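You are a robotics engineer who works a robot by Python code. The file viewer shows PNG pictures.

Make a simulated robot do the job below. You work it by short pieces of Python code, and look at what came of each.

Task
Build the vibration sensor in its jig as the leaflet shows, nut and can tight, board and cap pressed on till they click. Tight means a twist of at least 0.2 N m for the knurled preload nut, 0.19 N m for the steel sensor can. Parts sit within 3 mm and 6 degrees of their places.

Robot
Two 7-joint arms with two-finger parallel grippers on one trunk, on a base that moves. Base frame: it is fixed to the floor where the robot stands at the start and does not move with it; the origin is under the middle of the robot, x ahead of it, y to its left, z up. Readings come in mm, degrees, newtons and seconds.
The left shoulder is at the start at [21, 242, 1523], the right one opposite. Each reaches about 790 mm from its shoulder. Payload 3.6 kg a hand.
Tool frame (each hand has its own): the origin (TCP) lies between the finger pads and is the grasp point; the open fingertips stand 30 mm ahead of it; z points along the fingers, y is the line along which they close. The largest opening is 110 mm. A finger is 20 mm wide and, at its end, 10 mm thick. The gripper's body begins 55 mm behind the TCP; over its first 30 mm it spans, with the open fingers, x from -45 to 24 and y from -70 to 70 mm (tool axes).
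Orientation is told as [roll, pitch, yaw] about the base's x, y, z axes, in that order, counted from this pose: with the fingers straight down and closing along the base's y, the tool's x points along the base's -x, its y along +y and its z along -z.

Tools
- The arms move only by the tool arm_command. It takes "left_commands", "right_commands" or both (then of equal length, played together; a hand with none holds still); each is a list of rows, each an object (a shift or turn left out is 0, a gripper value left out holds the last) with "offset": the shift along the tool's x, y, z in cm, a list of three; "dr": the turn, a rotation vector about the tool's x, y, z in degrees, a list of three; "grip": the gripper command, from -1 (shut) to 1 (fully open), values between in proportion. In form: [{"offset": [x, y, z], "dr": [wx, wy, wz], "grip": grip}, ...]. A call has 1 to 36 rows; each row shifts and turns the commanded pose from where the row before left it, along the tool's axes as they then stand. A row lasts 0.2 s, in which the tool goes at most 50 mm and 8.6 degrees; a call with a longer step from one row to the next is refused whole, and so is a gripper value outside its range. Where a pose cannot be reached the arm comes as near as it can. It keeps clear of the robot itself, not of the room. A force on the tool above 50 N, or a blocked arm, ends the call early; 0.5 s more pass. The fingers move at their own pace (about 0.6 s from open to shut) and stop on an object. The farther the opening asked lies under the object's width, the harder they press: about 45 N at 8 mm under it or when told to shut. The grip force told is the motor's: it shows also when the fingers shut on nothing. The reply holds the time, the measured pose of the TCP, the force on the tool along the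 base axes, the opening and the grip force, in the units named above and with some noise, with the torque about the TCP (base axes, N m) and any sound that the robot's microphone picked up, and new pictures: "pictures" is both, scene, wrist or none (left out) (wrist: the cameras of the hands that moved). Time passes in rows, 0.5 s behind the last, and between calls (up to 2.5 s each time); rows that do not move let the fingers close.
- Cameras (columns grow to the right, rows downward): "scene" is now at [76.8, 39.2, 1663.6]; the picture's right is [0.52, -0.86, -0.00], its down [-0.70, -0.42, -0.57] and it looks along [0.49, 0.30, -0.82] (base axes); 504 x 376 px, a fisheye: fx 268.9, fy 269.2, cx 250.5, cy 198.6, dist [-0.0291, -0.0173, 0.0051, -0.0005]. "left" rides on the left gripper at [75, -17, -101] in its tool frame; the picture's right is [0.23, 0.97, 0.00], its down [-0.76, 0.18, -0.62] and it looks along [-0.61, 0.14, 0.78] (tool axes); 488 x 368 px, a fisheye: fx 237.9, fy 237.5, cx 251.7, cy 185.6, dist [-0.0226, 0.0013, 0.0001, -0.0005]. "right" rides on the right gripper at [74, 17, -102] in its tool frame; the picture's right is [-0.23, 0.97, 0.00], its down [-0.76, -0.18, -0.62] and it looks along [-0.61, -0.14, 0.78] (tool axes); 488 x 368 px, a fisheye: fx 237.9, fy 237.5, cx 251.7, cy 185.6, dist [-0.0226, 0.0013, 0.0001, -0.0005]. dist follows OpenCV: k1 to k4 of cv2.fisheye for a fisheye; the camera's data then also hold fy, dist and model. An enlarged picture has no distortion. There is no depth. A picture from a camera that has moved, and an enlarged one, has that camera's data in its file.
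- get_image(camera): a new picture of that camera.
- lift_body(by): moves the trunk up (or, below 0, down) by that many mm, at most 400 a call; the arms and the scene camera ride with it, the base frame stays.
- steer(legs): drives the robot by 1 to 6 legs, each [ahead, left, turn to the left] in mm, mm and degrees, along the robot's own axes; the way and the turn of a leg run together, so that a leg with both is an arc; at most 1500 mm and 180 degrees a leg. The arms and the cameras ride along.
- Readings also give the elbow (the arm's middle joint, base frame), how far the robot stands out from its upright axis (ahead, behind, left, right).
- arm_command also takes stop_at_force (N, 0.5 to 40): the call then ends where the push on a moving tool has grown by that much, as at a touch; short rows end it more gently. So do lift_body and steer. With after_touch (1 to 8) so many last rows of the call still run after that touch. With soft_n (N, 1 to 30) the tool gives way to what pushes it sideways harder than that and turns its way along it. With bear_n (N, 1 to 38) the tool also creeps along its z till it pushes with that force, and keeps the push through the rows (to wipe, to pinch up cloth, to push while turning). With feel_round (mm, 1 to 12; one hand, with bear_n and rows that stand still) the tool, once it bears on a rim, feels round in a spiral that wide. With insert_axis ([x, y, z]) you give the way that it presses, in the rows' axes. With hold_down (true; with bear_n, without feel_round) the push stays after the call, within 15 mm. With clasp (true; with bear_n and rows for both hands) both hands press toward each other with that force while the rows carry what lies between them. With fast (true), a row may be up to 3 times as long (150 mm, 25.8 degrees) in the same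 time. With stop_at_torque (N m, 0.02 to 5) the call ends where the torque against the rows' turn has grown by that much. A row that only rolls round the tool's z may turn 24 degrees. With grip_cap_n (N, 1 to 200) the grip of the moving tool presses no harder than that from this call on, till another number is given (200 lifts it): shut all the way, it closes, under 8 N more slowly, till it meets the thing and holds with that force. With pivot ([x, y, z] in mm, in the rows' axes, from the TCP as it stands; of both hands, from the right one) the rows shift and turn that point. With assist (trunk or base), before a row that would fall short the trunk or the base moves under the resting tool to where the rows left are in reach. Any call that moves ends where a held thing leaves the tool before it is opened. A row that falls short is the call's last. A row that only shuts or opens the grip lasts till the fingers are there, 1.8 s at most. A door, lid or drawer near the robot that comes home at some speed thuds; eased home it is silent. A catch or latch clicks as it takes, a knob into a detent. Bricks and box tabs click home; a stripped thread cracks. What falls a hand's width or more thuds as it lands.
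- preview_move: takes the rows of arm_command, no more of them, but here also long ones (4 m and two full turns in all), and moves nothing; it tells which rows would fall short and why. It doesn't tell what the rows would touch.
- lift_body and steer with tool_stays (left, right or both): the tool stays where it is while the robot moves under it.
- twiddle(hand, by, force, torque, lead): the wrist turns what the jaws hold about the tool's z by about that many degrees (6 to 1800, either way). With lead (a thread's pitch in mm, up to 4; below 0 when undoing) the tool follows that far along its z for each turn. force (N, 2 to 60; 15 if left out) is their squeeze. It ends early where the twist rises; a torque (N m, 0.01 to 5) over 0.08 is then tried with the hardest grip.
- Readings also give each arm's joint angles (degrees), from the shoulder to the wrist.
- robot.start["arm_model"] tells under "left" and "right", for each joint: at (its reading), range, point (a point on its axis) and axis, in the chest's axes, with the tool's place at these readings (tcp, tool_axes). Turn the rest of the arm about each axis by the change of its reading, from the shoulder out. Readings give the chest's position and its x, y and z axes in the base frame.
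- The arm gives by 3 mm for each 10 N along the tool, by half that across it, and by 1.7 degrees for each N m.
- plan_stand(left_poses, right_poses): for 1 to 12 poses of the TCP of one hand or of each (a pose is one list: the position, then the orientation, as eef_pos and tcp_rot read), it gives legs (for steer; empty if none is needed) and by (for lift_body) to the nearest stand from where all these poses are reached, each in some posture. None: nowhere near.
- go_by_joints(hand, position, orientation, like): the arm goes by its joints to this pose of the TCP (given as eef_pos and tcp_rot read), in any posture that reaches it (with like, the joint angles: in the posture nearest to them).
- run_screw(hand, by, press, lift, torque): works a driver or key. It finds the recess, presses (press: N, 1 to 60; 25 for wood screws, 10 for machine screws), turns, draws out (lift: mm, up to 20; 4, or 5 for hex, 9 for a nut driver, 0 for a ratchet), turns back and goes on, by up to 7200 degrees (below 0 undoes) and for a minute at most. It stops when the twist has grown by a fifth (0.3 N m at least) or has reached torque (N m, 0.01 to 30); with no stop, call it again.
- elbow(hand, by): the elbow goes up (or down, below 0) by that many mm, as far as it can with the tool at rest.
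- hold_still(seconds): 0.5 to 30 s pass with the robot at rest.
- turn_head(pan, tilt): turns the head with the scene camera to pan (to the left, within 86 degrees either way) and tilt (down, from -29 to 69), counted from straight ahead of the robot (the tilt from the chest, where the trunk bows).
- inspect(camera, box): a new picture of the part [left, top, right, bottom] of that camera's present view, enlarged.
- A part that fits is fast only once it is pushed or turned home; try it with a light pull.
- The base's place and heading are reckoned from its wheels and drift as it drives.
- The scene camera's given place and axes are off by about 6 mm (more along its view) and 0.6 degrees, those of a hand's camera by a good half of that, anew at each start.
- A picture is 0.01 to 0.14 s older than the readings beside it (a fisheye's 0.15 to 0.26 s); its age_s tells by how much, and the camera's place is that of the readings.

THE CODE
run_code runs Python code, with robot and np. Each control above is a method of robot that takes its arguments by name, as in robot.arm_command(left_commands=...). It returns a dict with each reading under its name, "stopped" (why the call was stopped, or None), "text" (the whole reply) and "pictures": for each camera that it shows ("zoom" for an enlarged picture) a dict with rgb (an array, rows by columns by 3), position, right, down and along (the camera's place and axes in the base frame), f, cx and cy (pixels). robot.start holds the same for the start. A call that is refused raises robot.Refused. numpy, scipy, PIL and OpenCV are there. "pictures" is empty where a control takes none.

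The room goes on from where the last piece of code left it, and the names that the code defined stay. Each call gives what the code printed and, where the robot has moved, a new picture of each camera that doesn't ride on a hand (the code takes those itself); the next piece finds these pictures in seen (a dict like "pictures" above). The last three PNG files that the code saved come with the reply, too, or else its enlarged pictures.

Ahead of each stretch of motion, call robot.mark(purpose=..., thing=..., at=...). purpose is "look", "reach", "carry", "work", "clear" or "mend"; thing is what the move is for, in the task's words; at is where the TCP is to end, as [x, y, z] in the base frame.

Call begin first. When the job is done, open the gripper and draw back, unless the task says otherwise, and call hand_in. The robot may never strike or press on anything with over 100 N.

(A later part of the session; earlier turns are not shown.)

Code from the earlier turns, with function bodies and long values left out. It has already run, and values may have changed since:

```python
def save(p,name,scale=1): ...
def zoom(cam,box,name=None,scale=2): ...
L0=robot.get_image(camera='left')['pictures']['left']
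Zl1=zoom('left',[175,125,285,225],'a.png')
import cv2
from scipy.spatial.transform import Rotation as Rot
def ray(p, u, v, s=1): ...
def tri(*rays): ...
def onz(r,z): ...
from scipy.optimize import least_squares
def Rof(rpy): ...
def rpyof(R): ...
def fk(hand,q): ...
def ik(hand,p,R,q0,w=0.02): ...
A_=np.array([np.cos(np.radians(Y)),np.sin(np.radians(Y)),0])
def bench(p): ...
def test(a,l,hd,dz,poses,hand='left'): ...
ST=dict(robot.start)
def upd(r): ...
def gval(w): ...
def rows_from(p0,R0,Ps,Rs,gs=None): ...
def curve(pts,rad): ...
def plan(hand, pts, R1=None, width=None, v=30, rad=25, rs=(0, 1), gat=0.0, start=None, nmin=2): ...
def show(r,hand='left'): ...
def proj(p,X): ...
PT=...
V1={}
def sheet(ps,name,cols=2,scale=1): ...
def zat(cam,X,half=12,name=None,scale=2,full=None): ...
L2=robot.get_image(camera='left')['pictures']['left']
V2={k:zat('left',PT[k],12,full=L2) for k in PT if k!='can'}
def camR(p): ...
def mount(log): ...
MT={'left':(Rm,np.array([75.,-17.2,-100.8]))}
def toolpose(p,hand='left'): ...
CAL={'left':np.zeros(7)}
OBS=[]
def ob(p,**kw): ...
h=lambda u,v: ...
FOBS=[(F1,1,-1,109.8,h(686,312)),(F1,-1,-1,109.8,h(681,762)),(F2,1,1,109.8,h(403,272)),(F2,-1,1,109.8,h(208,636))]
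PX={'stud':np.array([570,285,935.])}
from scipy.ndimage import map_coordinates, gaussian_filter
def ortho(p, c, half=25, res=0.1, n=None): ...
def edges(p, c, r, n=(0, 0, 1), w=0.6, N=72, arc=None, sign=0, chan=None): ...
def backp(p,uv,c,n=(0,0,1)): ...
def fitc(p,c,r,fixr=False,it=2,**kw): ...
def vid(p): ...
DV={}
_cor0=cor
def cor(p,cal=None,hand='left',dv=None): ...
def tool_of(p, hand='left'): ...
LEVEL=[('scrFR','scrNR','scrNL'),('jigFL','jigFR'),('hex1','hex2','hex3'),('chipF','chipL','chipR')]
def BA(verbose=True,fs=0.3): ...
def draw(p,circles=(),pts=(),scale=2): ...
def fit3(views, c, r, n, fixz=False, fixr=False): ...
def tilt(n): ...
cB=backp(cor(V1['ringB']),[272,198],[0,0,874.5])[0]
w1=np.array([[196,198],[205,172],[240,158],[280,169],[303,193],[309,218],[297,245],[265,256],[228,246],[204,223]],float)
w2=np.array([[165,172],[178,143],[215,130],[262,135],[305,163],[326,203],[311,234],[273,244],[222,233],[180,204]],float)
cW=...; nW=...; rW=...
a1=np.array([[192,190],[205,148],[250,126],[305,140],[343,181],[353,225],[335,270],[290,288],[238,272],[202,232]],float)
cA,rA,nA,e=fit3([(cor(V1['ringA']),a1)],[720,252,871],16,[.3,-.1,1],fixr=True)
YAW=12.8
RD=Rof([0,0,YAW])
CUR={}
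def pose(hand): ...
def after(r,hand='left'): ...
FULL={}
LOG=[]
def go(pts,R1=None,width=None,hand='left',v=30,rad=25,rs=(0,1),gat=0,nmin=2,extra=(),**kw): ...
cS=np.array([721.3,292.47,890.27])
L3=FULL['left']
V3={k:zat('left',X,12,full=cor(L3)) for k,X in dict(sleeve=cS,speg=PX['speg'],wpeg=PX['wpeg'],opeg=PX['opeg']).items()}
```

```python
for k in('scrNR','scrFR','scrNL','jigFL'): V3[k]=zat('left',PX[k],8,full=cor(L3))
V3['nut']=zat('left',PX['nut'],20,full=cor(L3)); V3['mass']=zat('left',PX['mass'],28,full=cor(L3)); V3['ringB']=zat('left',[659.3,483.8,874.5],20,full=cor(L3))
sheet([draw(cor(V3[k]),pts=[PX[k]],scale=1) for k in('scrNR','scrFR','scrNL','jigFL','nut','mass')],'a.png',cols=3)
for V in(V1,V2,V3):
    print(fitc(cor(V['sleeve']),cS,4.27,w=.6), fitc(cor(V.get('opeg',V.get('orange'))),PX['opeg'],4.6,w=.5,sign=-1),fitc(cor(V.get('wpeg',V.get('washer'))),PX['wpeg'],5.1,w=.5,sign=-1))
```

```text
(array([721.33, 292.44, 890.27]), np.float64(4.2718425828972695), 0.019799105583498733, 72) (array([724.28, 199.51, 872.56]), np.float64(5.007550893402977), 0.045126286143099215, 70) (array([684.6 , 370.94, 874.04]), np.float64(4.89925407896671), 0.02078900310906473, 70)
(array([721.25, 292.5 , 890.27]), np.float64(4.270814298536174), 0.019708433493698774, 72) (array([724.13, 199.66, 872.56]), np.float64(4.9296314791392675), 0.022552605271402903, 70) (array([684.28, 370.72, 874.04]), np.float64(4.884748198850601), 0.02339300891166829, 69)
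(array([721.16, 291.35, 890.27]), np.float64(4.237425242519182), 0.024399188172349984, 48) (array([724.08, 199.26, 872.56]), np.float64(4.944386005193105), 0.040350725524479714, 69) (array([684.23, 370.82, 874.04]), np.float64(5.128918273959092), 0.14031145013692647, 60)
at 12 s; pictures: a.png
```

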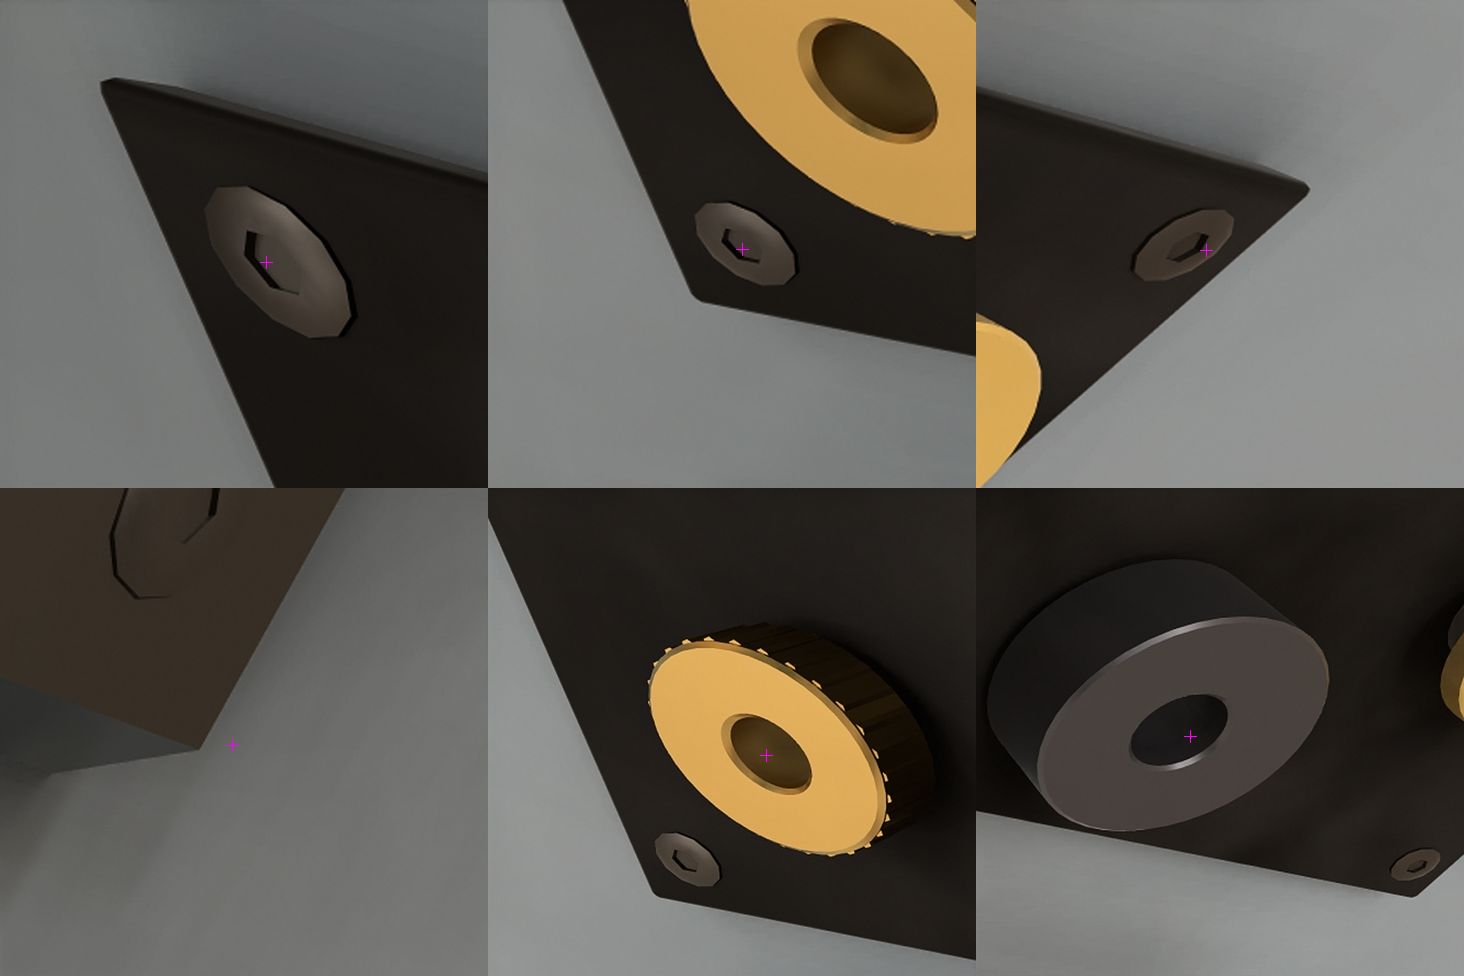

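```python
ob(V3['scrNR'],scrNR=(274,263)); ob(V3['scrFR'],scrFR=(255,246)); ob(V3['scrNL'],scrNL=(212,247)); ob(V3['jigFL'],jigFL=(199,262))
BA(False)
OBS[:]=[o for o in OBS if o[1] not in('sleeve','opeg','wpeg','nut','mass')]
PX['ringB']=np.array([659.3,483.8,874.5]); PX['orange']=np.array([723.85,199.8,872.5])
def cob(p,name,r,**kw):
    c,rr,e,n=fitc(cor(p),PX[name],r,it=3,**kw); print(name,c,round(rr,2),round(e,3),n); OBS.append((p,name,proj(cor(p),c)[0]))
for V in(V1,V2,V3):
    cob(V['sleeve'],'sleeve',4.27,w=.6)
    cob(V.get('opeg',V.get('orange')),'opeg',4.95,w=.5,sign=-1)
    cob(V.get('wpeg',V.get('washer')),'wpeg',4.9,w=.4,sign=-1)
    cob(V['nut'],'nut',4.3,w=.5,sign=1)
    cob(V['mass'],'mass',20,w=.6,sign=0)
FOBS+=[(V3['sleeve'],1,-1,25.2,np.array([97.5,148])),(V3['sleeve'],1,1,25.2,np.array([421,219.5])),(V3['sleeve'],-1,1,25.2,np.array([356,417]))]
BA()
print(tool_of(L3)[0],rpyof(tool_of(L3)[1]))
```

```text
cal [ 0.1  -0.12 -0.02 -3.86 -0.99 -3.69  0.07  9.63] sd [0.09 0.11 0.08 0.29 0.31 0.4  0.25 0.07] rms 0.44638321942523995
[314.0, 298.0, 1221.0] [-8.3   2.71 -0.09  0.    0.01  0.04]
[569.8, 284.5, 1080.9] [ 0.2   0.6  -0.36  0.03 -0.04 -0.04]
[569.9, 286.4, 1221.6] [-0.07 -1.3   0.06  0.    0.02  0.03]
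[653.0, 257.8, 1028.0] [-0.    0.36  0.39 -0.03  0.01  0.01]
sleeve [722.08 292.09 888.71] 4.29 0.02 72
opeg [725.   198.65 870.97] 5.04 0.043 71
wpeg [685.19 371.   872.37] 4.92 0.026 72
nut [761.62 145.18 872.97] 4.5 0.036 67
mass [695.26 433.46 879.87] 20.2 0.021 72
sleeve [722.   292.14 888.71] 4.29 0.017 72
opeg [724.84 198.81 870.97] 4.95 0.017 70
wpeg [684.87 370.78 872.37] 4.91 0.027 68
nut [761.4  145.42 872.97] 4.39 0.019 71
mass [695.05 433.27 879.87] 20.15 0.035 66
sleeve [721.99 292.08 888.71] 4.29 0.003 72
opeg [724.87 198.74 870.97] 5.02 0.049 71
wpeg [685.42 370.29 872.37] 4.9 0.028 53
nut [761.48 145.49 872.97] 4.43 0.031 71
mass [695.32 433.09 879.87] 20.21 0.038 72
cal [ 0.08 -0.12 -0.05 -3.95 -1.13 -3.46  0.04  9.63] sd [0.08 0.11 0.08 0.29 0.28 0.4  0.25 0.06] rms 0.8517753712791853
[314.0, 298.0, 1221.0] [-8.38  2.51 -0.09  0.    0.01  0.05]
[569.8, 284.5, 1080.9] [ 0.18  0.57 -0.36  0.03 -0.04 -0.04]
[569.9, 286.4, 1221.6] [-0.07 -1.35  0.05  0.    0.02  0.03]
[653.0, 257.8, 1028.0] [ 0.02  0.41  0.4  -0.04  0.01  0.  ]
boss [567.93 282.36 882.22] [0.47 0.53 1.52] [[0.4, 0.4], [0.2, 0.1], [0.4, 0.1], [0.7, 0.2]]
chipF [543.67 378.94 864.26] [0.55 0.77 1.45] [[0.1, -0.3], [-0.1, 0.1], [0.0, 0.3]]
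chipL [526.13 385.8  864.26] [0.59 0.8  1.46] [[-0.0, 0.3], [0.0, -0.2], [-0.0, -0.1]]
chipR [536.7  361.42 864.26] [0.56 0.71 1.46] [[0.3, -0.7], [-0.2, 0.3], [0.3, 0.2]]
hex1 [575.25 250.54 872.52] [0.49 0.55 1.5 ] [[0.1, -0.1], [-0.0, -0.0], [-0.2, 0.9]]
hex2 [599.21 272.88 872.52] [0.48 0.53 1.5 ] [[0.1, 0.1], [-0.1, -0.2]]
hex3 [591.92 304.59 872.53] [0.48 0.56 1.5 ] [[-0.5, 0.0], [0.7, 0.4], [-0.1, -1.2]]
jigFL [602.16 342.16 869.29] [0.47 0.62 1.28] [[-0.2, -0.2], [-0.4, -0.3], [0.1, -0.2], [0.3, 0.3]]
jigFR [624.69 243.31 869.29] [0.5  0.54 1.29] [[-0.5, 0.3], [0.3, -0.2], [-0.3, -0.1]]
mass [695.46 433.74 879.08] [0.67 0.96 1.21] [[0.0, -0.0], [0.0, 0.2], [-0.0, -0.2]]
nut [762.19 144.91 871.97] [1.   0.93 1.32] [[0.1, 0.2], [0.1, -0.2], [-0.2, 0.1]]
opeg [725.14 198.63 870.48] [0.82 0.69 1.36] [[0.4, -0.3], [-0.4, -0.2], [0.1, 0.2]]
scrFR [793.18 123.68 859.9 ] [1.12 1.02 1.28] [[-0.1, -0.1], [-0.3, 1.1], [0.2, -0.6]]
scrNL [629.16 506.32 859.91] [0.57 1.28 1.28] [[0.3, 0.4], [-0.0, 0.4], [-0.1, -0.5]]
scrNR [720.03 107.06 859.9 ] [0.79 1.01 1.28] [[0.2, 0.1], [0.4, -0.4], [-0.3, 0.2]]
sleeve [722.15 292.1  888.4 ] [0.77 0.53 1.23] [[0.2, -0.2], [-0.1, -0.2], [0.0, 0.2]]
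speg [722.08 317.24 872.02] [0.95 0.58 1.56] [[-0.6, -0.1], [0.4, 0.1]]
stud [567.93 282.39 936.72] [0.46 0.53 1.25] [[-0.7, -0.0], [-0.0, -0.2], [-0.4, -0.2]]
wpeg [685.75 371.4  870.56] [0.62 0.71 1.25] [[-0.0, 0.2], [-0.0, -0.1], [0.0, -0.0]]
fingers [ 0.06  0.32  0.08  0.31  1.65  0.52  1.05  1.28  9.19  1.51 -7.04 -2.26
 -7.98 -2.25]
[722.09 291.96 927.55] [ 0.14  0.07 12.92]
at 12 s; pictures: none, as the robot has not moved
```

```python
FOBS=[(p,sx,sy,w+1.5,uv) for p,sx,sy,w,uv in FOBS]
BA()
CUR['left']=tool_of(L3); print(CUR['left'][0])
```

```text
cal [ 0.09 -0.12 -0.03 -2.93 -1.29 -5.39  0.04  9.75] sd [0.08 0.11 0.07 0.29 0.26 0.4  0.25 0.06] rms 0.44065153902319476
[314.0, 298.0, 1221.0] [-8.29  2.45 -0.09  0.    0.01  0.04]
[569.8, 284.5, 1080.9] [ 0.19  0.58 -0.36  0.03 -0.04 -0.04]
[569.9, 286.4, 1221.6] [-0.07 -1.3   0.05  0.    0.02  0.03]
[653.0, 257.8, 1028.0] [ 0.01  0.39  0.4  -0.04  0.01  0.01]
boss [566.98 281.96 884.15] [0.46 0.52 1.52] [[0.4, 0.4], [0.2, 0.1], [0.5, 0.1], [0.7, 0.2]]
chipF [542.76 378.53 866.17] [0.54 0.77 1.46] [[0.1, -0.3], [-0.1, 0.1], [0.0, 0.3]]
chipL [525.22 385.4  866.18] [0.59 0.8  1.46] [[-0.0, 0.3], [0.0, -0.2], [-0.0, -0.1]]
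chipR [535.79 361.01 866.18] [0.55 0.7  1.46] [[0.3, -0.7], [-0.2, 0.3], [0.3, 0.2]]
hex1 [574.3  250.13 874.44] [0.49 0.55 1.5 ] [[0.1, -0.1], [-0.0, -0.0], [-0.2, 0.8]]
hex2 [598.26 272.45 874.44] [0.48 0.53 1.5 ] [[0.1, 0.1], [-0.1, -0.2]]
hex3 [590.98 304.16 874.45] [0.48 0.55 1.5 ] [[-0.5, 0.0], [0.7, 0.4], [-0.1, -1.1]]
jigFL [601.24 341.73 871.21] [0.47 0.62 1.28] [[-0.2, -0.2], [-0.4, -0.3], [0.1, -0.2], [0.3, 0.3]]
jigFR [623.73 242.88 871.22] [0.49 0.54 1.29] [[-0.5, 0.3], [0.3, -0.2], [-0.3, -0.1]]
mass [694.56 433.27 881.  ] [0.67 0.96 1.21] [[0.0, -0.0], [0.0, 0.2], [-0.0, -0.2]]
nut [761.22 144.41 873.89] [1.   0.93 1.32] [[0.1, 0.2], [0.1, -0.2], [-0.2, 0.1]]
opeg [724.18 198.16 872.4 ] [0.82 0.69 1.36] [[0.4, -0.3], [-0.3, -0.2], [0.1, 0.2]]
scrFR [792.22 123.16 861.81] [1.12 1.02 1.28] [[-0.1, -0.1], [-0.3, 1.1], [0.2, -0.6]]
scrNL [628.29 505.85 861.82] [0.57 1.28 1.28] [[0.3, 0.3], [-0.1, 0.4], [-0.1, -0.5]]
scrNR [719.05 106.56 861.82] [0.78 1.01 1.28] [[0.2, 0.1], [0.4, -0.5], [-0.3, 0.2]]
sleeve [721.21 291.64 890.33] [0.77 0.52 1.23] [[0.2, -0.2], [-0.1, -0.1], [-0.0, 0.2]]
speg [721.15 316.77 873.93] [0.94 0.57 1.56] [[-0.6, -0.1], [0.4, 0.1]]
stud [566.99 281.98 938.65] [0.46 0.52 1.25] [[-0.7, -0.0], [-0.0, -0.2], [-0.5, -0.2]]
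wpeg [684.83 370.94 872.48] [0.62 0.71 1.25] [[-0.0, 0.2], [-0.0, -0.1], [0.0, -0.0]]
fingers [-0.07  0.66  0.04  0.17  0.79  0.36  0.49  0.83  1.52  0.05 -0.98 -0.77
 -2.14 -1.32]
[722.09 291.94 927.55]
at 12 s; pictures: none, as the robot has not moved
```

```python
robot.mark(purpose='reach',thing='sleeve',at=[721,292,907])
r=go([PX['sleeve']+[0,0,17]],RD,v=10,extra=[{'grip':-1}],grip_cap_n=25)
L4=FULL['left']
V4={k:zat('left',PX[k],12,full=cor(L4)) for k in('sleeve','opeg','wpeg')}
V4['ringA']=zat('left',PT['ringA'],36,full=cor(L4))
sheet([V4[k] for k in V4],'a.png')
```

```text
t 14.5 stopped: None | pos [720.8, 293.2, 907.5] rot [0.0, 0.1, 12.7] F [-0.5, -0.6, 1.0] M [-0.03, -0.02, -0.03] w 11.3 ff 21.0
   q [23.4, 3.0, 1.5, 72.7, 41.0, -116.1, 36.2] elbow [ 478.  114. 1102.] chest [341.1, -73.1, 1382.4]
    ["left joints allow a turn about the tool's z of: [230.0, -100.0]"]
   by camera place [720.24 291.1  906.25] [-0.05  0.11 12.66]
at 14 s; pictures: scene, a.png
```

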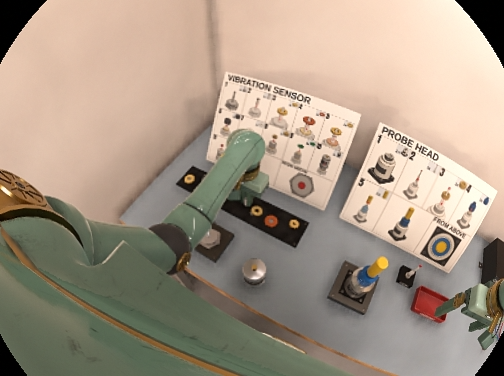

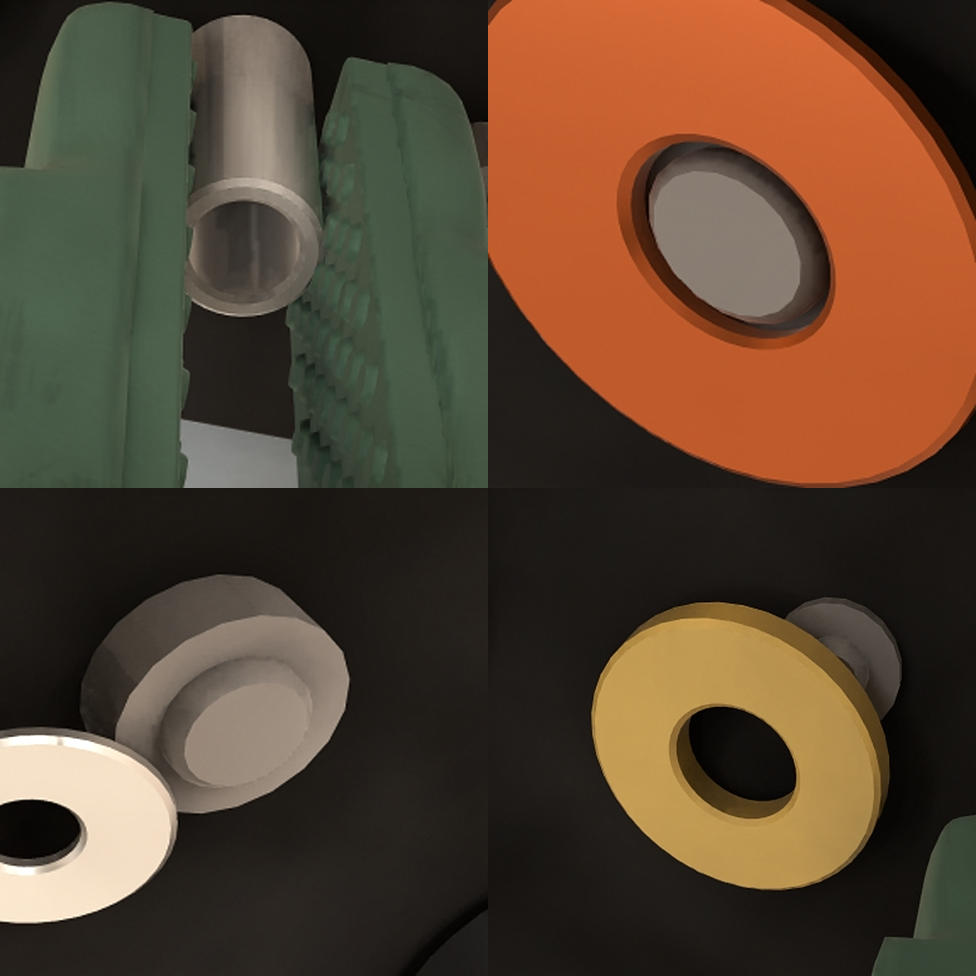

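```python
def locate(obs,hand='left',sp=1.0,sr=0.05):
    # obs: (picture, 3D point, pixel); sets the view's correction
    def f(dv):
        return np.r_[np.concatenate([proj(cor(p,hand=hand,dv=dv),X)[0]-uv for p,X,uv in obs]),dv[:3]/sp,dv[3:]/sr]
    s=least_squares(f,np.zeros(6),loss='soft_l1',f_scale=1.5); DV[vid(obs[0][0])]=s.x
    CUR[hand]=tool_of(obs[0][0],hand)
    print('view shift',s.x,'res',np.round(s.fun[:-6],1),'tool',CUR[hand][0],rpyof(CUR[hand][1]))
def cuv(p,c,r,w=1.0,**kw):
    c,rr,e,n=fitc(cor(p),c,r,fixr=True,it=2,w=w,**kw); c,rr,e,n=fitc(cor(p),c,r,it=2,w=.35,**kw)
    print('  circle',c,round(rr,2),round(e,3),n); return proj(cor(p),c)[0]
def seed(p,uv,X): return backp(cor(p),uv,X)[0]
locate([(V4['opeg'],PX['opeg'],cuv(V4['opeg'],seed(V4['opeg'],[239,243],PX['opeg']),4.95,w=.4,sign=-1)),(V4['wpeg'],PX['wpeg'],cuv(V4['wpeg'],seed(V4['wpeg'],[246,245],PX['wpeg']),4.9,w=.4,sign=-1))])
t,R=CUR['left']
c,rr,e,n=fitc(cor(V4['sleeve']),seed(V4['sleeve'],[245,251],PX['sleeve']),4.27,w=.4); print(c,rr,e)
hS=R.T@(c-t); print('sleeve top in tool',hS)
for L in (28,29,30):
    print(L,fitc(cor(V4['sleeve']),c-[0,0,L-.5],6.25,fixr=True,w=.8,arc=[140,240]))
a3=np.array([[115,240],[135,170],[215,134],[310,160],[375,230],[395,310],[360,385],[290,410],[200,380],[135,310]],float)
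a4=np.array([[105,230],[135,160],[220,130],[310,155],[370,220],[388,290],[350,378],[280,401],[190,372],[125,305]],float)
cA,rA,nA,e=fit3([(cor(V1['ringA']),a1),(cor(V3['ringA']),a3),(cor(V4['ringA']),a4)],[720,252,871],16,[.3,-.1,1]); print('ringA',cA,rA,tilt(nA),e)
for i in range(3):
    cA,rA,nA,e=fit3([(cor(V['ringA']),edges(cor(V['ringA']),cA,rA,nA,w=.5)) for V in(V1,V3,V4)],cA,rA,nA); print('ringA',cA,rA,tilt(nA),e)
    cW,rW,nW,e=fit3([(cor(V['washer']),edges(cor(V['washer']),cW,rW,nW,w=.5)) for V in(V1,V2,V3)],cW,rW,nW); print('washer',cW,rW,tilt(nW),e)
sheet([draw(cor(V['ringA']),[(cA,rA,nA),(cA-3*nA,rA,nA,(255,0,0))],scale=1) for V in(V1,V3,V4)]+[draw(cor(V3['washer']),[(cW,rW,nW)],scale=1)],'a.png')
```

```text
circle [724.15 197.11 872.4 ] 5.02 0.025 70
  circle [684.49 371.5  872.48] 4.99 0.02 72
view shift [ 0.65  0.49 -1.27 -0.   -0.    0.01] res [ 0.1  0.1 -0.1 -0.1] tool [720.89 291.6  904.98] [-0.05  0.1  12.67]
[721.5  291.92 890.33] 4.298455910324322 0.026687025509063655
sleeve top in tool [-0.7   0.19 14.64]
28 (array([721.03, 291.68, 862.83]), 6.25, 0.0029154510007289858, 21)
29 (array([721.44, 291.89, 861.83]), 6.25, 0.0023196992428804464, 21)
30 (array([721.83, 292.12, 860.83]), 6.25, 0.004569273204340973, 21)
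ringA [724.12 251.03 865.66] 15.97851536048897 (5.1, -44.2) 0.09547114833993309
ringA [722.97 251.27 868.61] 16.19370457028148 (11.1, -27.4) 0.024839416031674943
washer [702.25 365.02 867.67] 11.925338814458796 (20.9, -20.5) 0.03929509550024246
ringA [722.88 251.29 868.84] 16.201910448851095 (11.4, -27.2) 0.02471358176263294
washer [702.24 364.88 867.6 ] 11.94482777533245 (21.2, -22.5) 0.054297598189961604
ringA [722.87 251.29 868.86] 16.200300866829515 (11.4, -27.2) 0.017860659393022615
washer [702.27 364.87 867.52] 12.012233196111401 (21.6, -22.4) 0.05359809599823073
at 14 s; pictures: a.png
```

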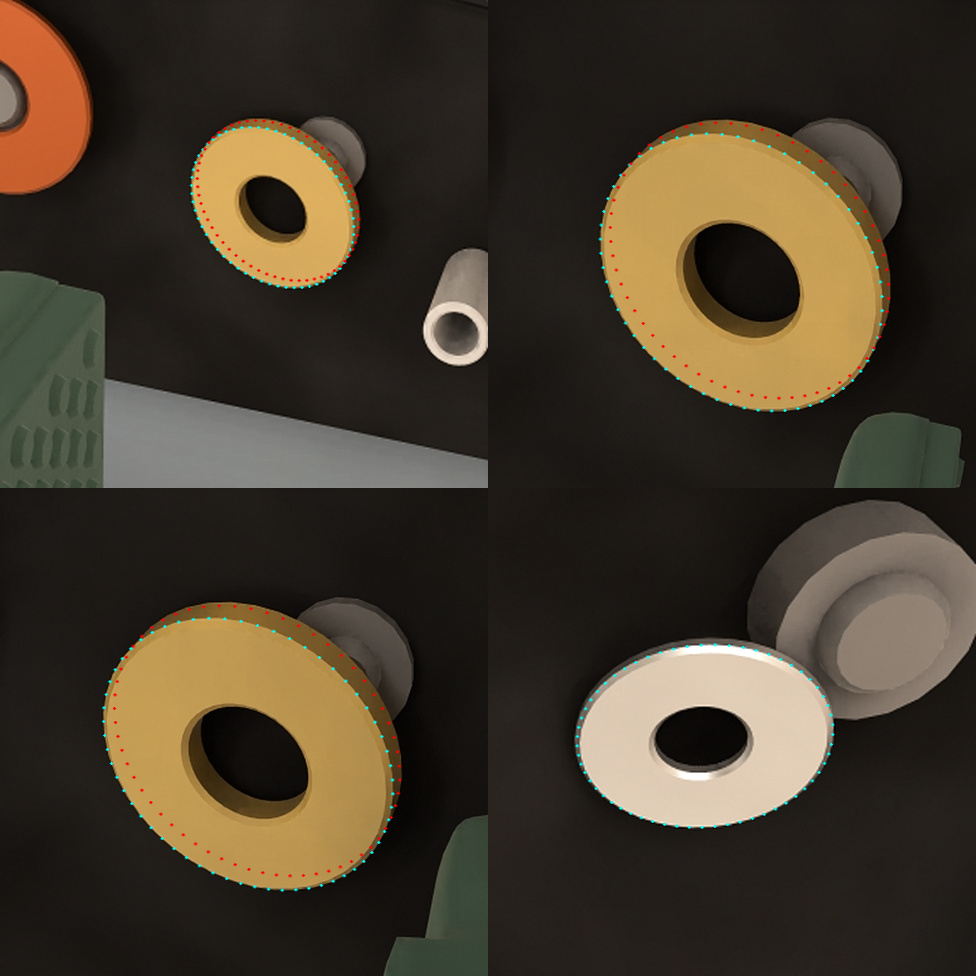

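```python
def tcp_for(h,X,R=None):
    R=RD if R is None else R
    return np.array(X)-R@np.array(h)
hSb=hS+[0,0,29]
T=tcp_for(hSb,PX['stud']+[0,0,4]); t=CUR['left'][0]
robot.mark(purpose='carry',thing='sleeve',at=[float(x) for x in tcp_for(hSb,PX['boss'])])
r=go([t+[0,0,60],T+A_*45+[0,0,14],T+[0,0,12],T],RD,rad=35,v=36)
L5=FULL['left']; save(L5,'a.png',2)
V5={'stud':zat('left',PX['stud']+[0,0,8],12,'b.png',full=cor(L5)),'jig':zat('left',PX['boss'],70,'c.png',full=cor(L5))}
```

```text
t 17.6 stopped: None | pos [566.7, 282.6, 988.8] rot [-0.2, 0.0, 12.5] F [-0.7, 0.3, 0.0] M [0.0, 0.02, 0.0] w 11.0 ff 27.0
   q [5.1, 46.6, -24.8, 120.4, 84.9, -120.5, 79.3] elbow [ 374.  315. 1162.] chest [339.8, -72.8, 1383.6]
    ["left joints allow a turn about the tool's z of: [250.0, -90.0]"]
   by camera place [564.69 281.91 989.16] [-0.14 -0.   12.44]
at 18 s; pictures: scene, a.png, b.png, c.png
```

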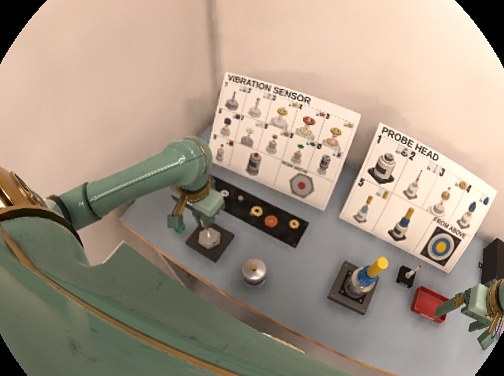

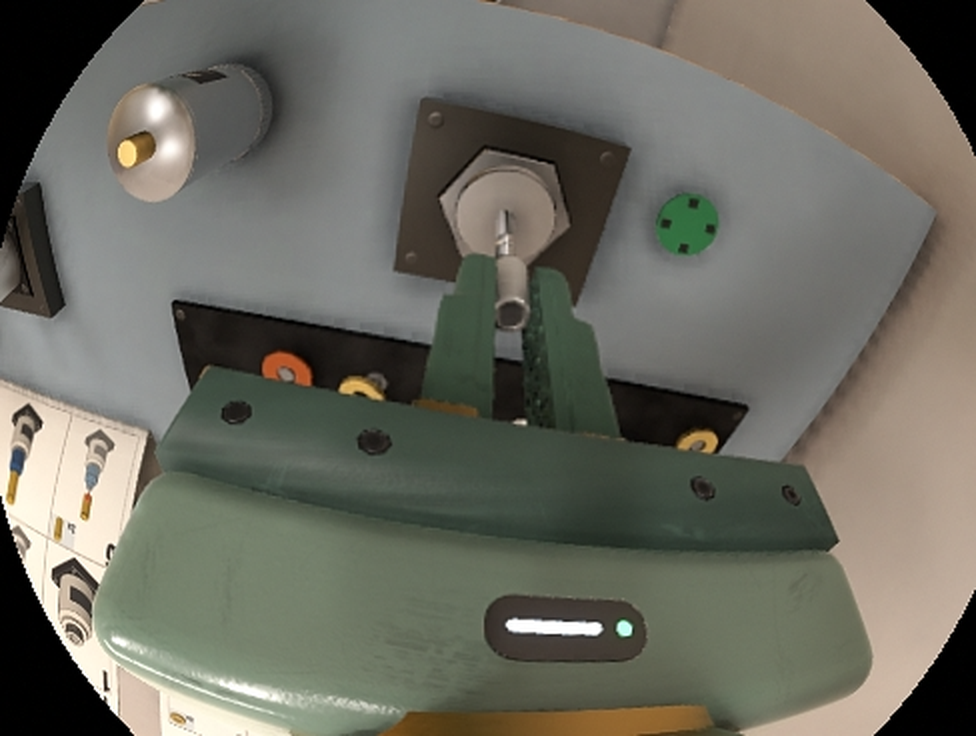

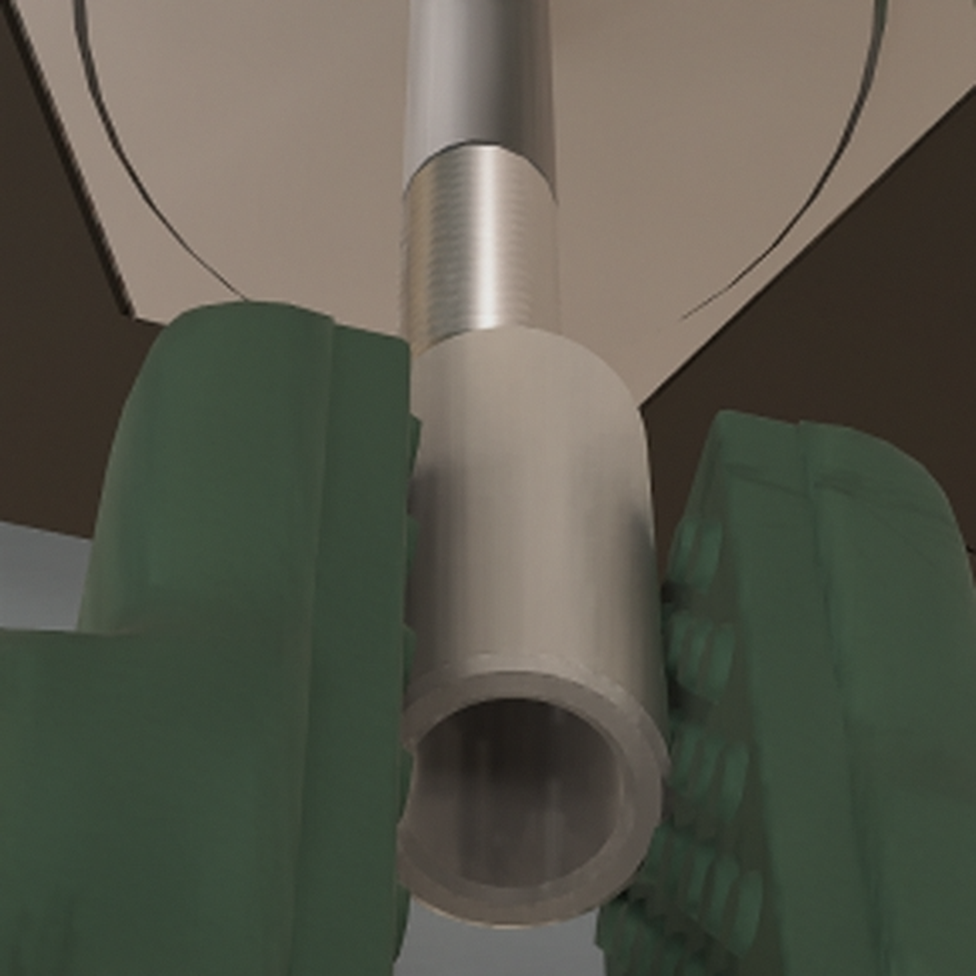

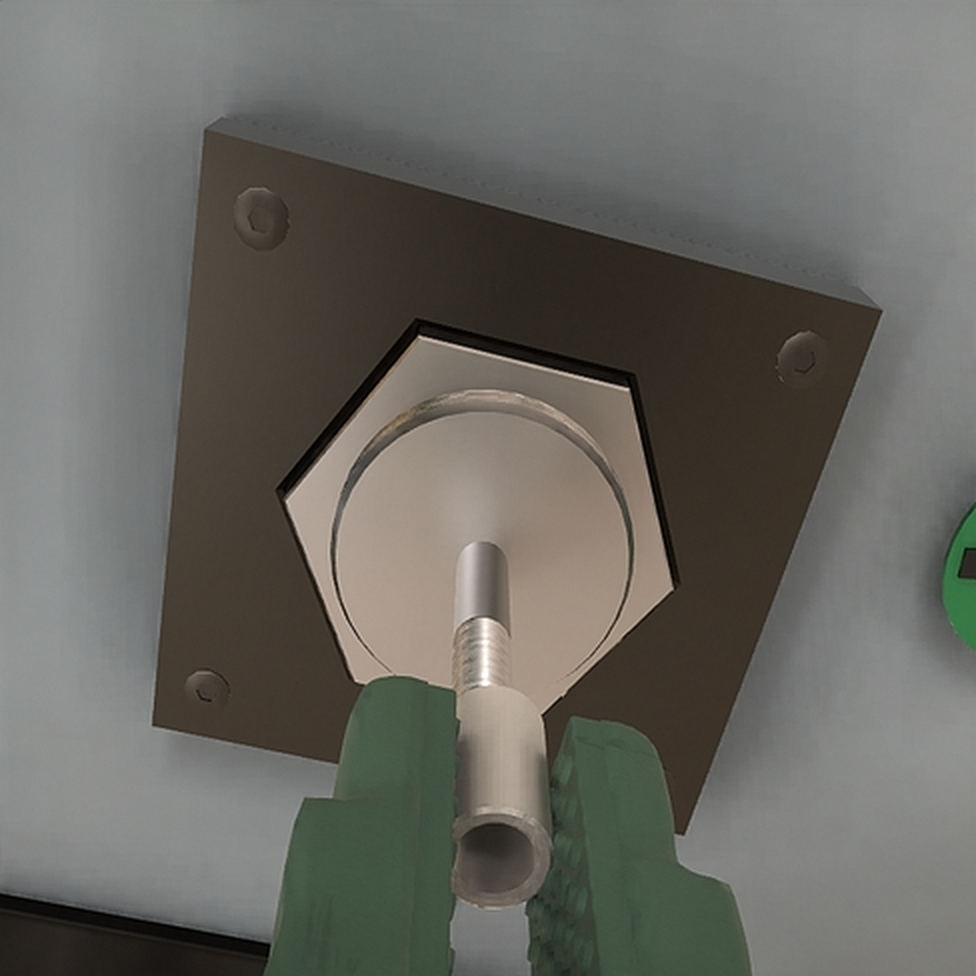

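```python
def line_edges(p,a,b,w=2.0,N=40,t0=.04,t1=.96,up=(0,0,1),nrm=None,sign=0,nogreen=True):
    a,b=np.array(a,float),np.array(b,float); nrm=np.cross(b-a,up) if nrm is None else np.array(nrm,float); nrm=nrm/np.linalg.norm(nrm)
    im=gaussian_filter(p['rgb'].astype(float),(0.6,0.6,0)); H,W=im.shape[:2]; ss=np.linspace(-w,w,121); out=[]
    for t in np.linspace(t0,t1,N):
        uv=proj(p,a+t*(b-a)+ss[:,None]*nrm)
        if uv.min()<1 or uv[:,0].max()>W-2 or uv[:,1].max()>H-2: continue
        v=np.stack([map_coordinates(im[...,k],[uv[:,1],uv[:,0]],order=3,prefilter=False) for k in range(3)],1)
        if nogreen and (v[:,1]>1.12*v[:,0]+4).any(): continue
        d=np.gradient(v,axis=0); g=np.linalg.norm(d,axis=1) if sign==0 else sign*d.sum(1); i=np.argmax(g)
        if 0<i<120: out.append(uv[i])
    return np.array(out).reshape(-1,2)
def fitline(E):
    vx,vy,x,y=cv2.fitLine(E.astype(np.float32),cv2.DIST_HUBER,0.3,0.001,0.0001).ravel(); return np.array([vy,-vx,vx*y-vy*x],float)
def corners(p,C,w=2):
    ls=[fitline(line_edges(cor(p),C[i],C[(i+1)%4],w=w if i!=0 else min(w,1.2),N=60)) for i in range(4)]
    out=[np.cross(ls[i-1],ls[i]) for i in range(4)]; return [o[:2]/o[2] for o in out]
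p=V5['jig']; zj=PX['jigFL'][2]
C=[seed(p,h(*uv),[0,0,zj]) for uv in [(204,129),(882,311),(684,835),(152,726)]]
JN=['jigNR','jigNL','jigFL','jigFR']
cs=corners(p,C,1); print(cs)
for n,uv,X in zip(JN,cs,C):
    OBS.append((p,n,uv)); PX.setdefault(n,X)
ob(Zl1,jigNR=h(68,263),jigNL=h(572,267)); LEVEL[1]=tuple(JN)
V5['board']=zat('left',[531,373,866],18,full=cor(L5)); V5['scrNR']=zat('left',PX['scrNR'],8,full=cor(L5)); V5['scrNL']=zat('left',PX['scrNL'],8,full=cor(L5)); V5['can']=zoom('left',[48,25,143,108]); V5['cantop']=zoom('left',[50,38,102,102])
sheet([V5[k] for k in('board','scrNR','scrNL','can')],'a.png')
c,rr,e,n=fitc(cor(p),seed(p,h(483,564),PX['boss']),23.4,w=.5,sign=-1,arc=[60,300]); print(c,rr,e,n); ob(p,boss=proj(cor(p),c)[0])
BA()
```

```text
[array([101.62,  63.87]), array([441.07, 154.7 ]), array([342.19, 416.33]), array([ 75.4 , 362.74])]
[568.02 281.76 884.15] 23.0514148203165 0.02639237235352354 49
cal [ 0.08 -0.12 -0.04 -2.95 -1.33 -5.38  0.03  9.75] sd [0.07 0.1  0.07 0.29 0.26 0.38 0.24 0.06] rms 0.4353196749344469
[314.0, 298.0, 1221.0] [-7.86  1.9  -0.05  0.    0.01  0.1 ]
[495.1, 249.2, 1090.0] [-0.38  0.25  0.01  0.01  0.01 -0.  ]
[569.8, 284.5, 1080.9] [ 0.34  0.44 -0.33  0.02 -0.04 -0.03]
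[569.9, 286.4, 1221.6] [ 0.1  -1.46 -0.12 -0.    0.02  0.03]
[653.0, 257.8, 1028.0] [ 0.06  0.31  0.51 -0.04  0.01  0.01]
boss [567.17 281.81 884.92] [0.41 0.44 1.26] [[0.4, 0.4], [0.2, 0.1], [0.4, 0.1], [0.7, 0.8], [-0.1, -0.7]]
chipF [542.94 378.26 866.47] [0.47 0.67 1.24] [[0.1, -0.3], [-0.1, 0.1], [0.1, 0.4]]
chipL [525.42 385.11 866.48] [0.5  0.69 1.24] [[-0.0, 0.3], [0.0, -0.2], [0.0, -0.0]]
chipR [535.98 360.76 866.48] [0.47 0.61 1.24] [[0.3, -0.7], [-0.2, 0.3], [0.4, 0.2]]
hex1 [574.48 250.03 874.85] [0.44 0.46 1.29] [[0.1, -0.1], [-0.0, -0.0], [-0.0, 0.9]]
hex2 [598.39 272.33 874.85] [0.46 0.45 1.3 ] [[0.1, 0.1], [-0.1, -0.2]]
hex3 [591.11 303.98 874.86] [0.45 0.47 1.29] [[-0.5, 0.0], [0.7, 0.4], [-0.1, -1.1]]
jigFL [601.35 341.5  871.55] [0.44 0.54 1.1 ] [[-0.2, -0.3], [-0.4, -0.3], [0.1, -0.3], [0.3, 0.3], [0.1, 0.5]]
jigFR [623.84 242.8  871.57] [0.48 0.45 1.1 ] [[-0.4, 0.4], [0.3, -0.1], [-0.2, -0.2], [-0.1, -0.5]]
jigNL [510.98 321.22 871.56] [0.55 0.58 1.1 ] [[0.4, 0.2], [-0.6, -0.1]]
jigNR [533.26 222.47 871.56] [0.52 0.53 1.1 ] [[-0.0, 0.2], [-0.1, -0.4]]
mass [694.53 432.94 881.32] [0.66 0.86 1.06] [[0.0, -0.0], [0.0, 0.2], [-0.0, -0.2]]
nut [761.13 144.52 874.23] [0.97 0.82 1.18] [[0.2, 0.2], [0.1, -0.2], [-0.2, 0.1]]
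opeg [724.14 198.17 872.74] [0.8  0.6  1.21] [[0.4, -0.3], [-0.4, -0.2], [0.1, 0.2]]
scrFR [792.08 123.31 862.17] [1.07 0.9  1.11] [[-0.1, -0.1], [-0.3, 1.1], [0.2, -0.6]]
scrNL [628.33 505.41 862.18] [0.56 1.14 1.11] [[0.3, 0.3], [-0.0, 0.4], [-0.1, -0.5]]
scrNR [719.03 106.72 862.17] [0.77 0.89 1.11] [[0.2, 0.1], [0.4, -0.5], [-0.3, 0.2]]
sleeve [721.17 291.51 890.63] [0.75 0.46 1.09] [[0.2, -0.2], [-0.1, -0.2], [0.0, 0.2]]
speg [721.1  316.61 874.27] [0.93 0.51 1.44] [[-0.6, -0.1], [0.4, 0.1]]
stud [567.18 281.83 938.98] [0.4  0.44 1.09] [[-0.7, 0.0], [-0.0, -0.2], [-0.3, -0.2]]
wpeg [684.82 370.69 872.82] [0.62 0.64 1.09] [[-0.0, 0.1], [-0.0, -0.1], [0.0, -0.0]]
fingers [-0.07  0.6   0.01  0.13  0.75  0.41  0.44  0.85  1.58  0.05 -0.93 -0.75
 -2.12 -1.31]
at 18 s; pictures: a.png
```

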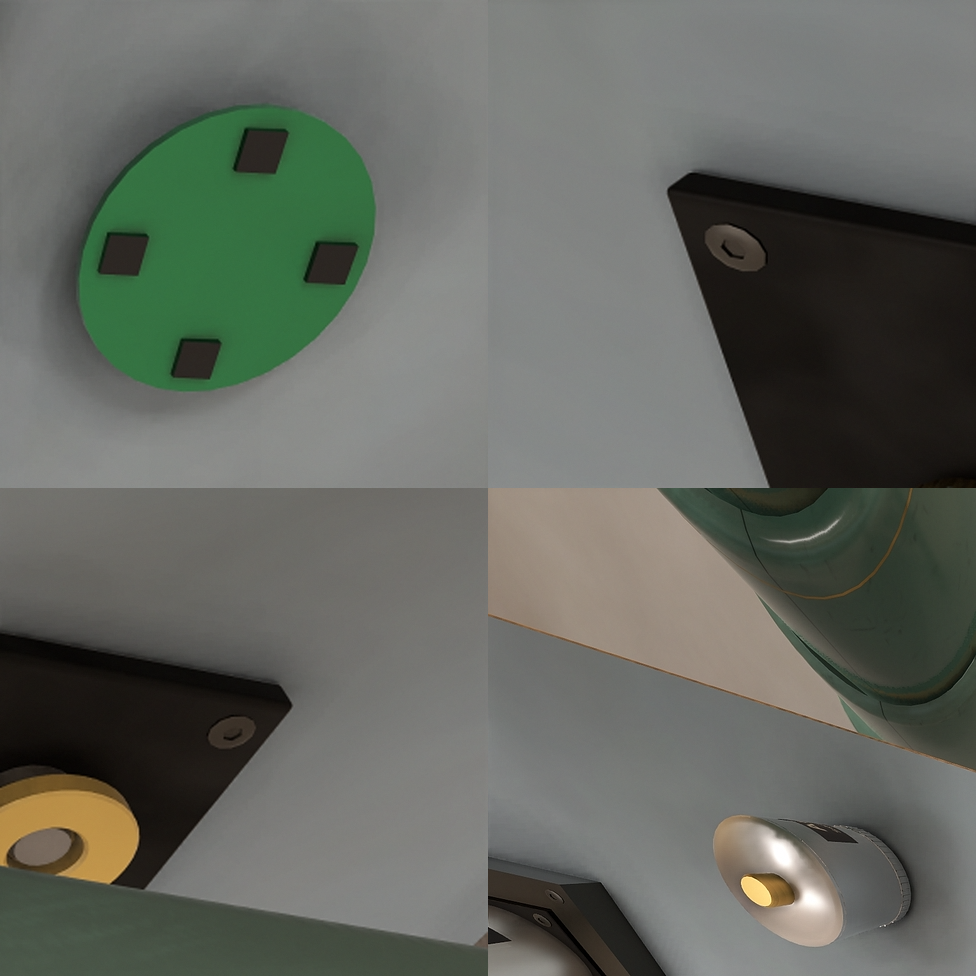

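```python
ob(V5['board'],chipR=(124.5,255),chipL=(332.5,264),chipF=(197,360)); ob(V5['scrNR'],scrNR=(246,249)); ob(V5['scrNL'],scrNL=(233,246))
BA(False)
t,R=CUR['left']=tool_of(L5); print('tool',t,rpyof(R),'stud',PX['stud'],'boss',PX['boss'])
q=cor(V5['stud'])
c,rr,e,n=fitc(q,t+R@hS,4.27,w=.4); print('sleeve top',R.T@(c-t),rr)
c2=fitc(q,c-[0,0,28.6],6.25,fixr=True,w=.8,arc=[130,220])[0]; print('sleeve bottom',c2,R.T@(c2-t))
print('thread start',[ (z,fitc(q,PX['stud']-[0,0,z],4,fixr=True,w=.7,arc=[120,260],sign=-1)[0]) for z in (23,24,25)])
save(draw(q,[(PX['stud']-[0,0,z],4) for z in(1,12,24,34)]+[(t+R@hS,6.25,None,(255,0,0)),(t+R@hSb,6.25,None,(255,0,0))]),'a.png')
print('bottom minus stud',t+R@hSb-PX['stud'])
```

```text
cal [ 0.1  -0.14 -0.04 -2.9  -1.29 -5.36  0.03  9.75] sd [0.07 0.1  0.07 0.29 0.24 0.37 0.23 0.06] rms 0.4508991957862137
[314.0, 298.0, 1221.0] [-7.9   2.19 -0.07  0.01  0.01  0.05]
[495.1, 249.2, 1090.0] [-0.58  0.15  0.11  0.01  0.    0.04]
[569.8, 284.5, 1080.9] [ 0.44  0.51 -0.34  0.02 -0.04 -0.05]
[569.9, 286.4, 1221.6] [ 0.13 -1.37 -0.23 -0.    0.02  0.01]
[653.0, 257.8, 1028.0] [ 0.1   0.33  0.56 -0.04  0.01 -0.01]
tool [564.09 282.12 989.28] [-0.14 -0.   12.48] stud [567.26 281.89 938.94] boss [567.26 281.87 884.61]
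sleeve top [-0.72  0.17 14.64] 4.29071327310939
sleeve bottom [564.82 282.35 946.03] [-0.76  0.17 43.24]
thread start [(23, array([566.98, 281.94, 915.94])), (24, array([567.35, 282.11, 914.94])), (25, array([567.71, 282.29, 913.94]))]
bottom minus stud [-2.51  0.46  6.7 ]
at 18 s; pictures: a.png
```

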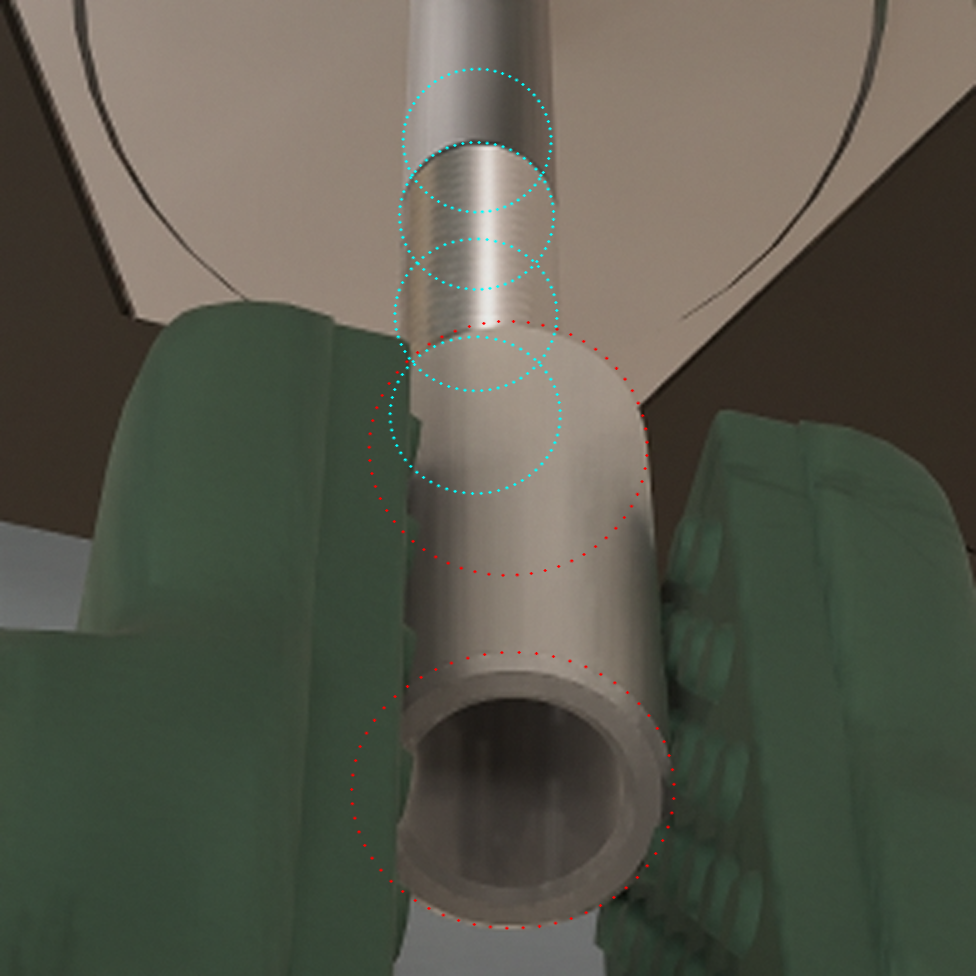

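```python
def loc_jig(hand='left',name=None):
    full=FULL[hand]; C=[PX[n] for n in JN]
    uv=proj(cor(full,hand=hand),np.array(C)); lo=np.maximum(uv.min(0)-6,0); hi=np.minimum(uv.max(0)+6,[488,368])
    p=zoom(hand,[lo[0],lo[1],hi[0],hi[1]]); DV[vid(p)]=np.zeros(6)
    for w,es in((3.5,(1,2,3)),(1.0,(0,1,2,3)),(0.7,(0,1,2,3))):
        Es={i:line_edges(cor(p,hand=hand),C[i],C[(i+1)%4],w=w,N=60,t0=.02,t1=.98) for i in es}
        def f(dv):
            q=cor(p,hand=hand,dv=dv); out=[]
            for i,E in Es.items():
                a,b=proj(q,np.array([C[i],C[(i+1)%4]])); n=np.array([b[1]-a[1],a[0]-b[0]]); n/=np.linalg.norm(n)
                out+=list((E-a)@n/0.8)
            return np.r_[out,dv[:3]/1.0,dv[3:]/0.04]
        s=least_squares(f,DV[vid(p)],loss='soft_l1',f_scale=1); DV[vid(p)]=s.x
    CUR[hand]=tool_of(p,hand)
    print('jig fit: shift',s.x,'n',[len(E) for E in Es.values()],'med',round(np.median(abs(s.fun[:-6]))*.8,2),'tool',CUR[hand][0],rpyof(CUR[hand][1]))
    if name: save(draw(cor(p,hand=hand),pts=C),name)
    return p
loc_jig()
PX['stud']=PX['stud']+[0,0.1,0]
AX=PX['stud'].copy()
r=go([tcp_for(hSb,AX+[0,0,1.5])],RD,v=4)
loc_jig(); t,R=CUR['left']; print('bottom minus stud',t+R@hSb-AX)
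q=cor(zat('left',AX+[0,0,8],12,full=cor(FULL['left'])))
save(draw(q,[(AX-[0,0,z],4) for z in(1,24)]+[(t+R@hS,6.25,None,(255,0,0)),(t+R@hSb,6.25,None,(255,0,0))]),'a.png')
zat('scene',AX,12,'b.png')
```

```text
jig fit: shift [-0.44  0.25  0.23  0.01  0.03 -0.  ] n [60, 60, 30, 60] med 0.08 tool [564.2  282.17 989.36] [-0.13  0.03 12.44]
t 18.3 stopped: None | pos [567.6, 281.2, 981.6] rot [-0.2, 0.1, 13.0] F [-0.4, 0.5, -0.2] M [0.02, 0.0, -0.03] w 11.0 ff 25.8
   q [4.8, 45.2, -24.2, 119.3, 84.0, -120.9, 78.8] elbow [ 374.  313. 1154.] chest [340.2, -72.2, 1382.1]
    ["left joints allow a turn about the tool's z of: [250.0, -90.0]"]
   by camera place [567.89 281.75 982.1 ] [-0.11  0.05 12.94]
jig fit: shift [-1.33 -0.4   0.05 -0.    0.02 -0.03] n [60, 60, 30, 60] med 0.07 tool [566.53 281.32 982.12] [-0.11  0.08 12.92]
bottom minus stud [-0.13 -0.42 -0.46]
at 18 s; pictures: scene, a.png, b.png
```

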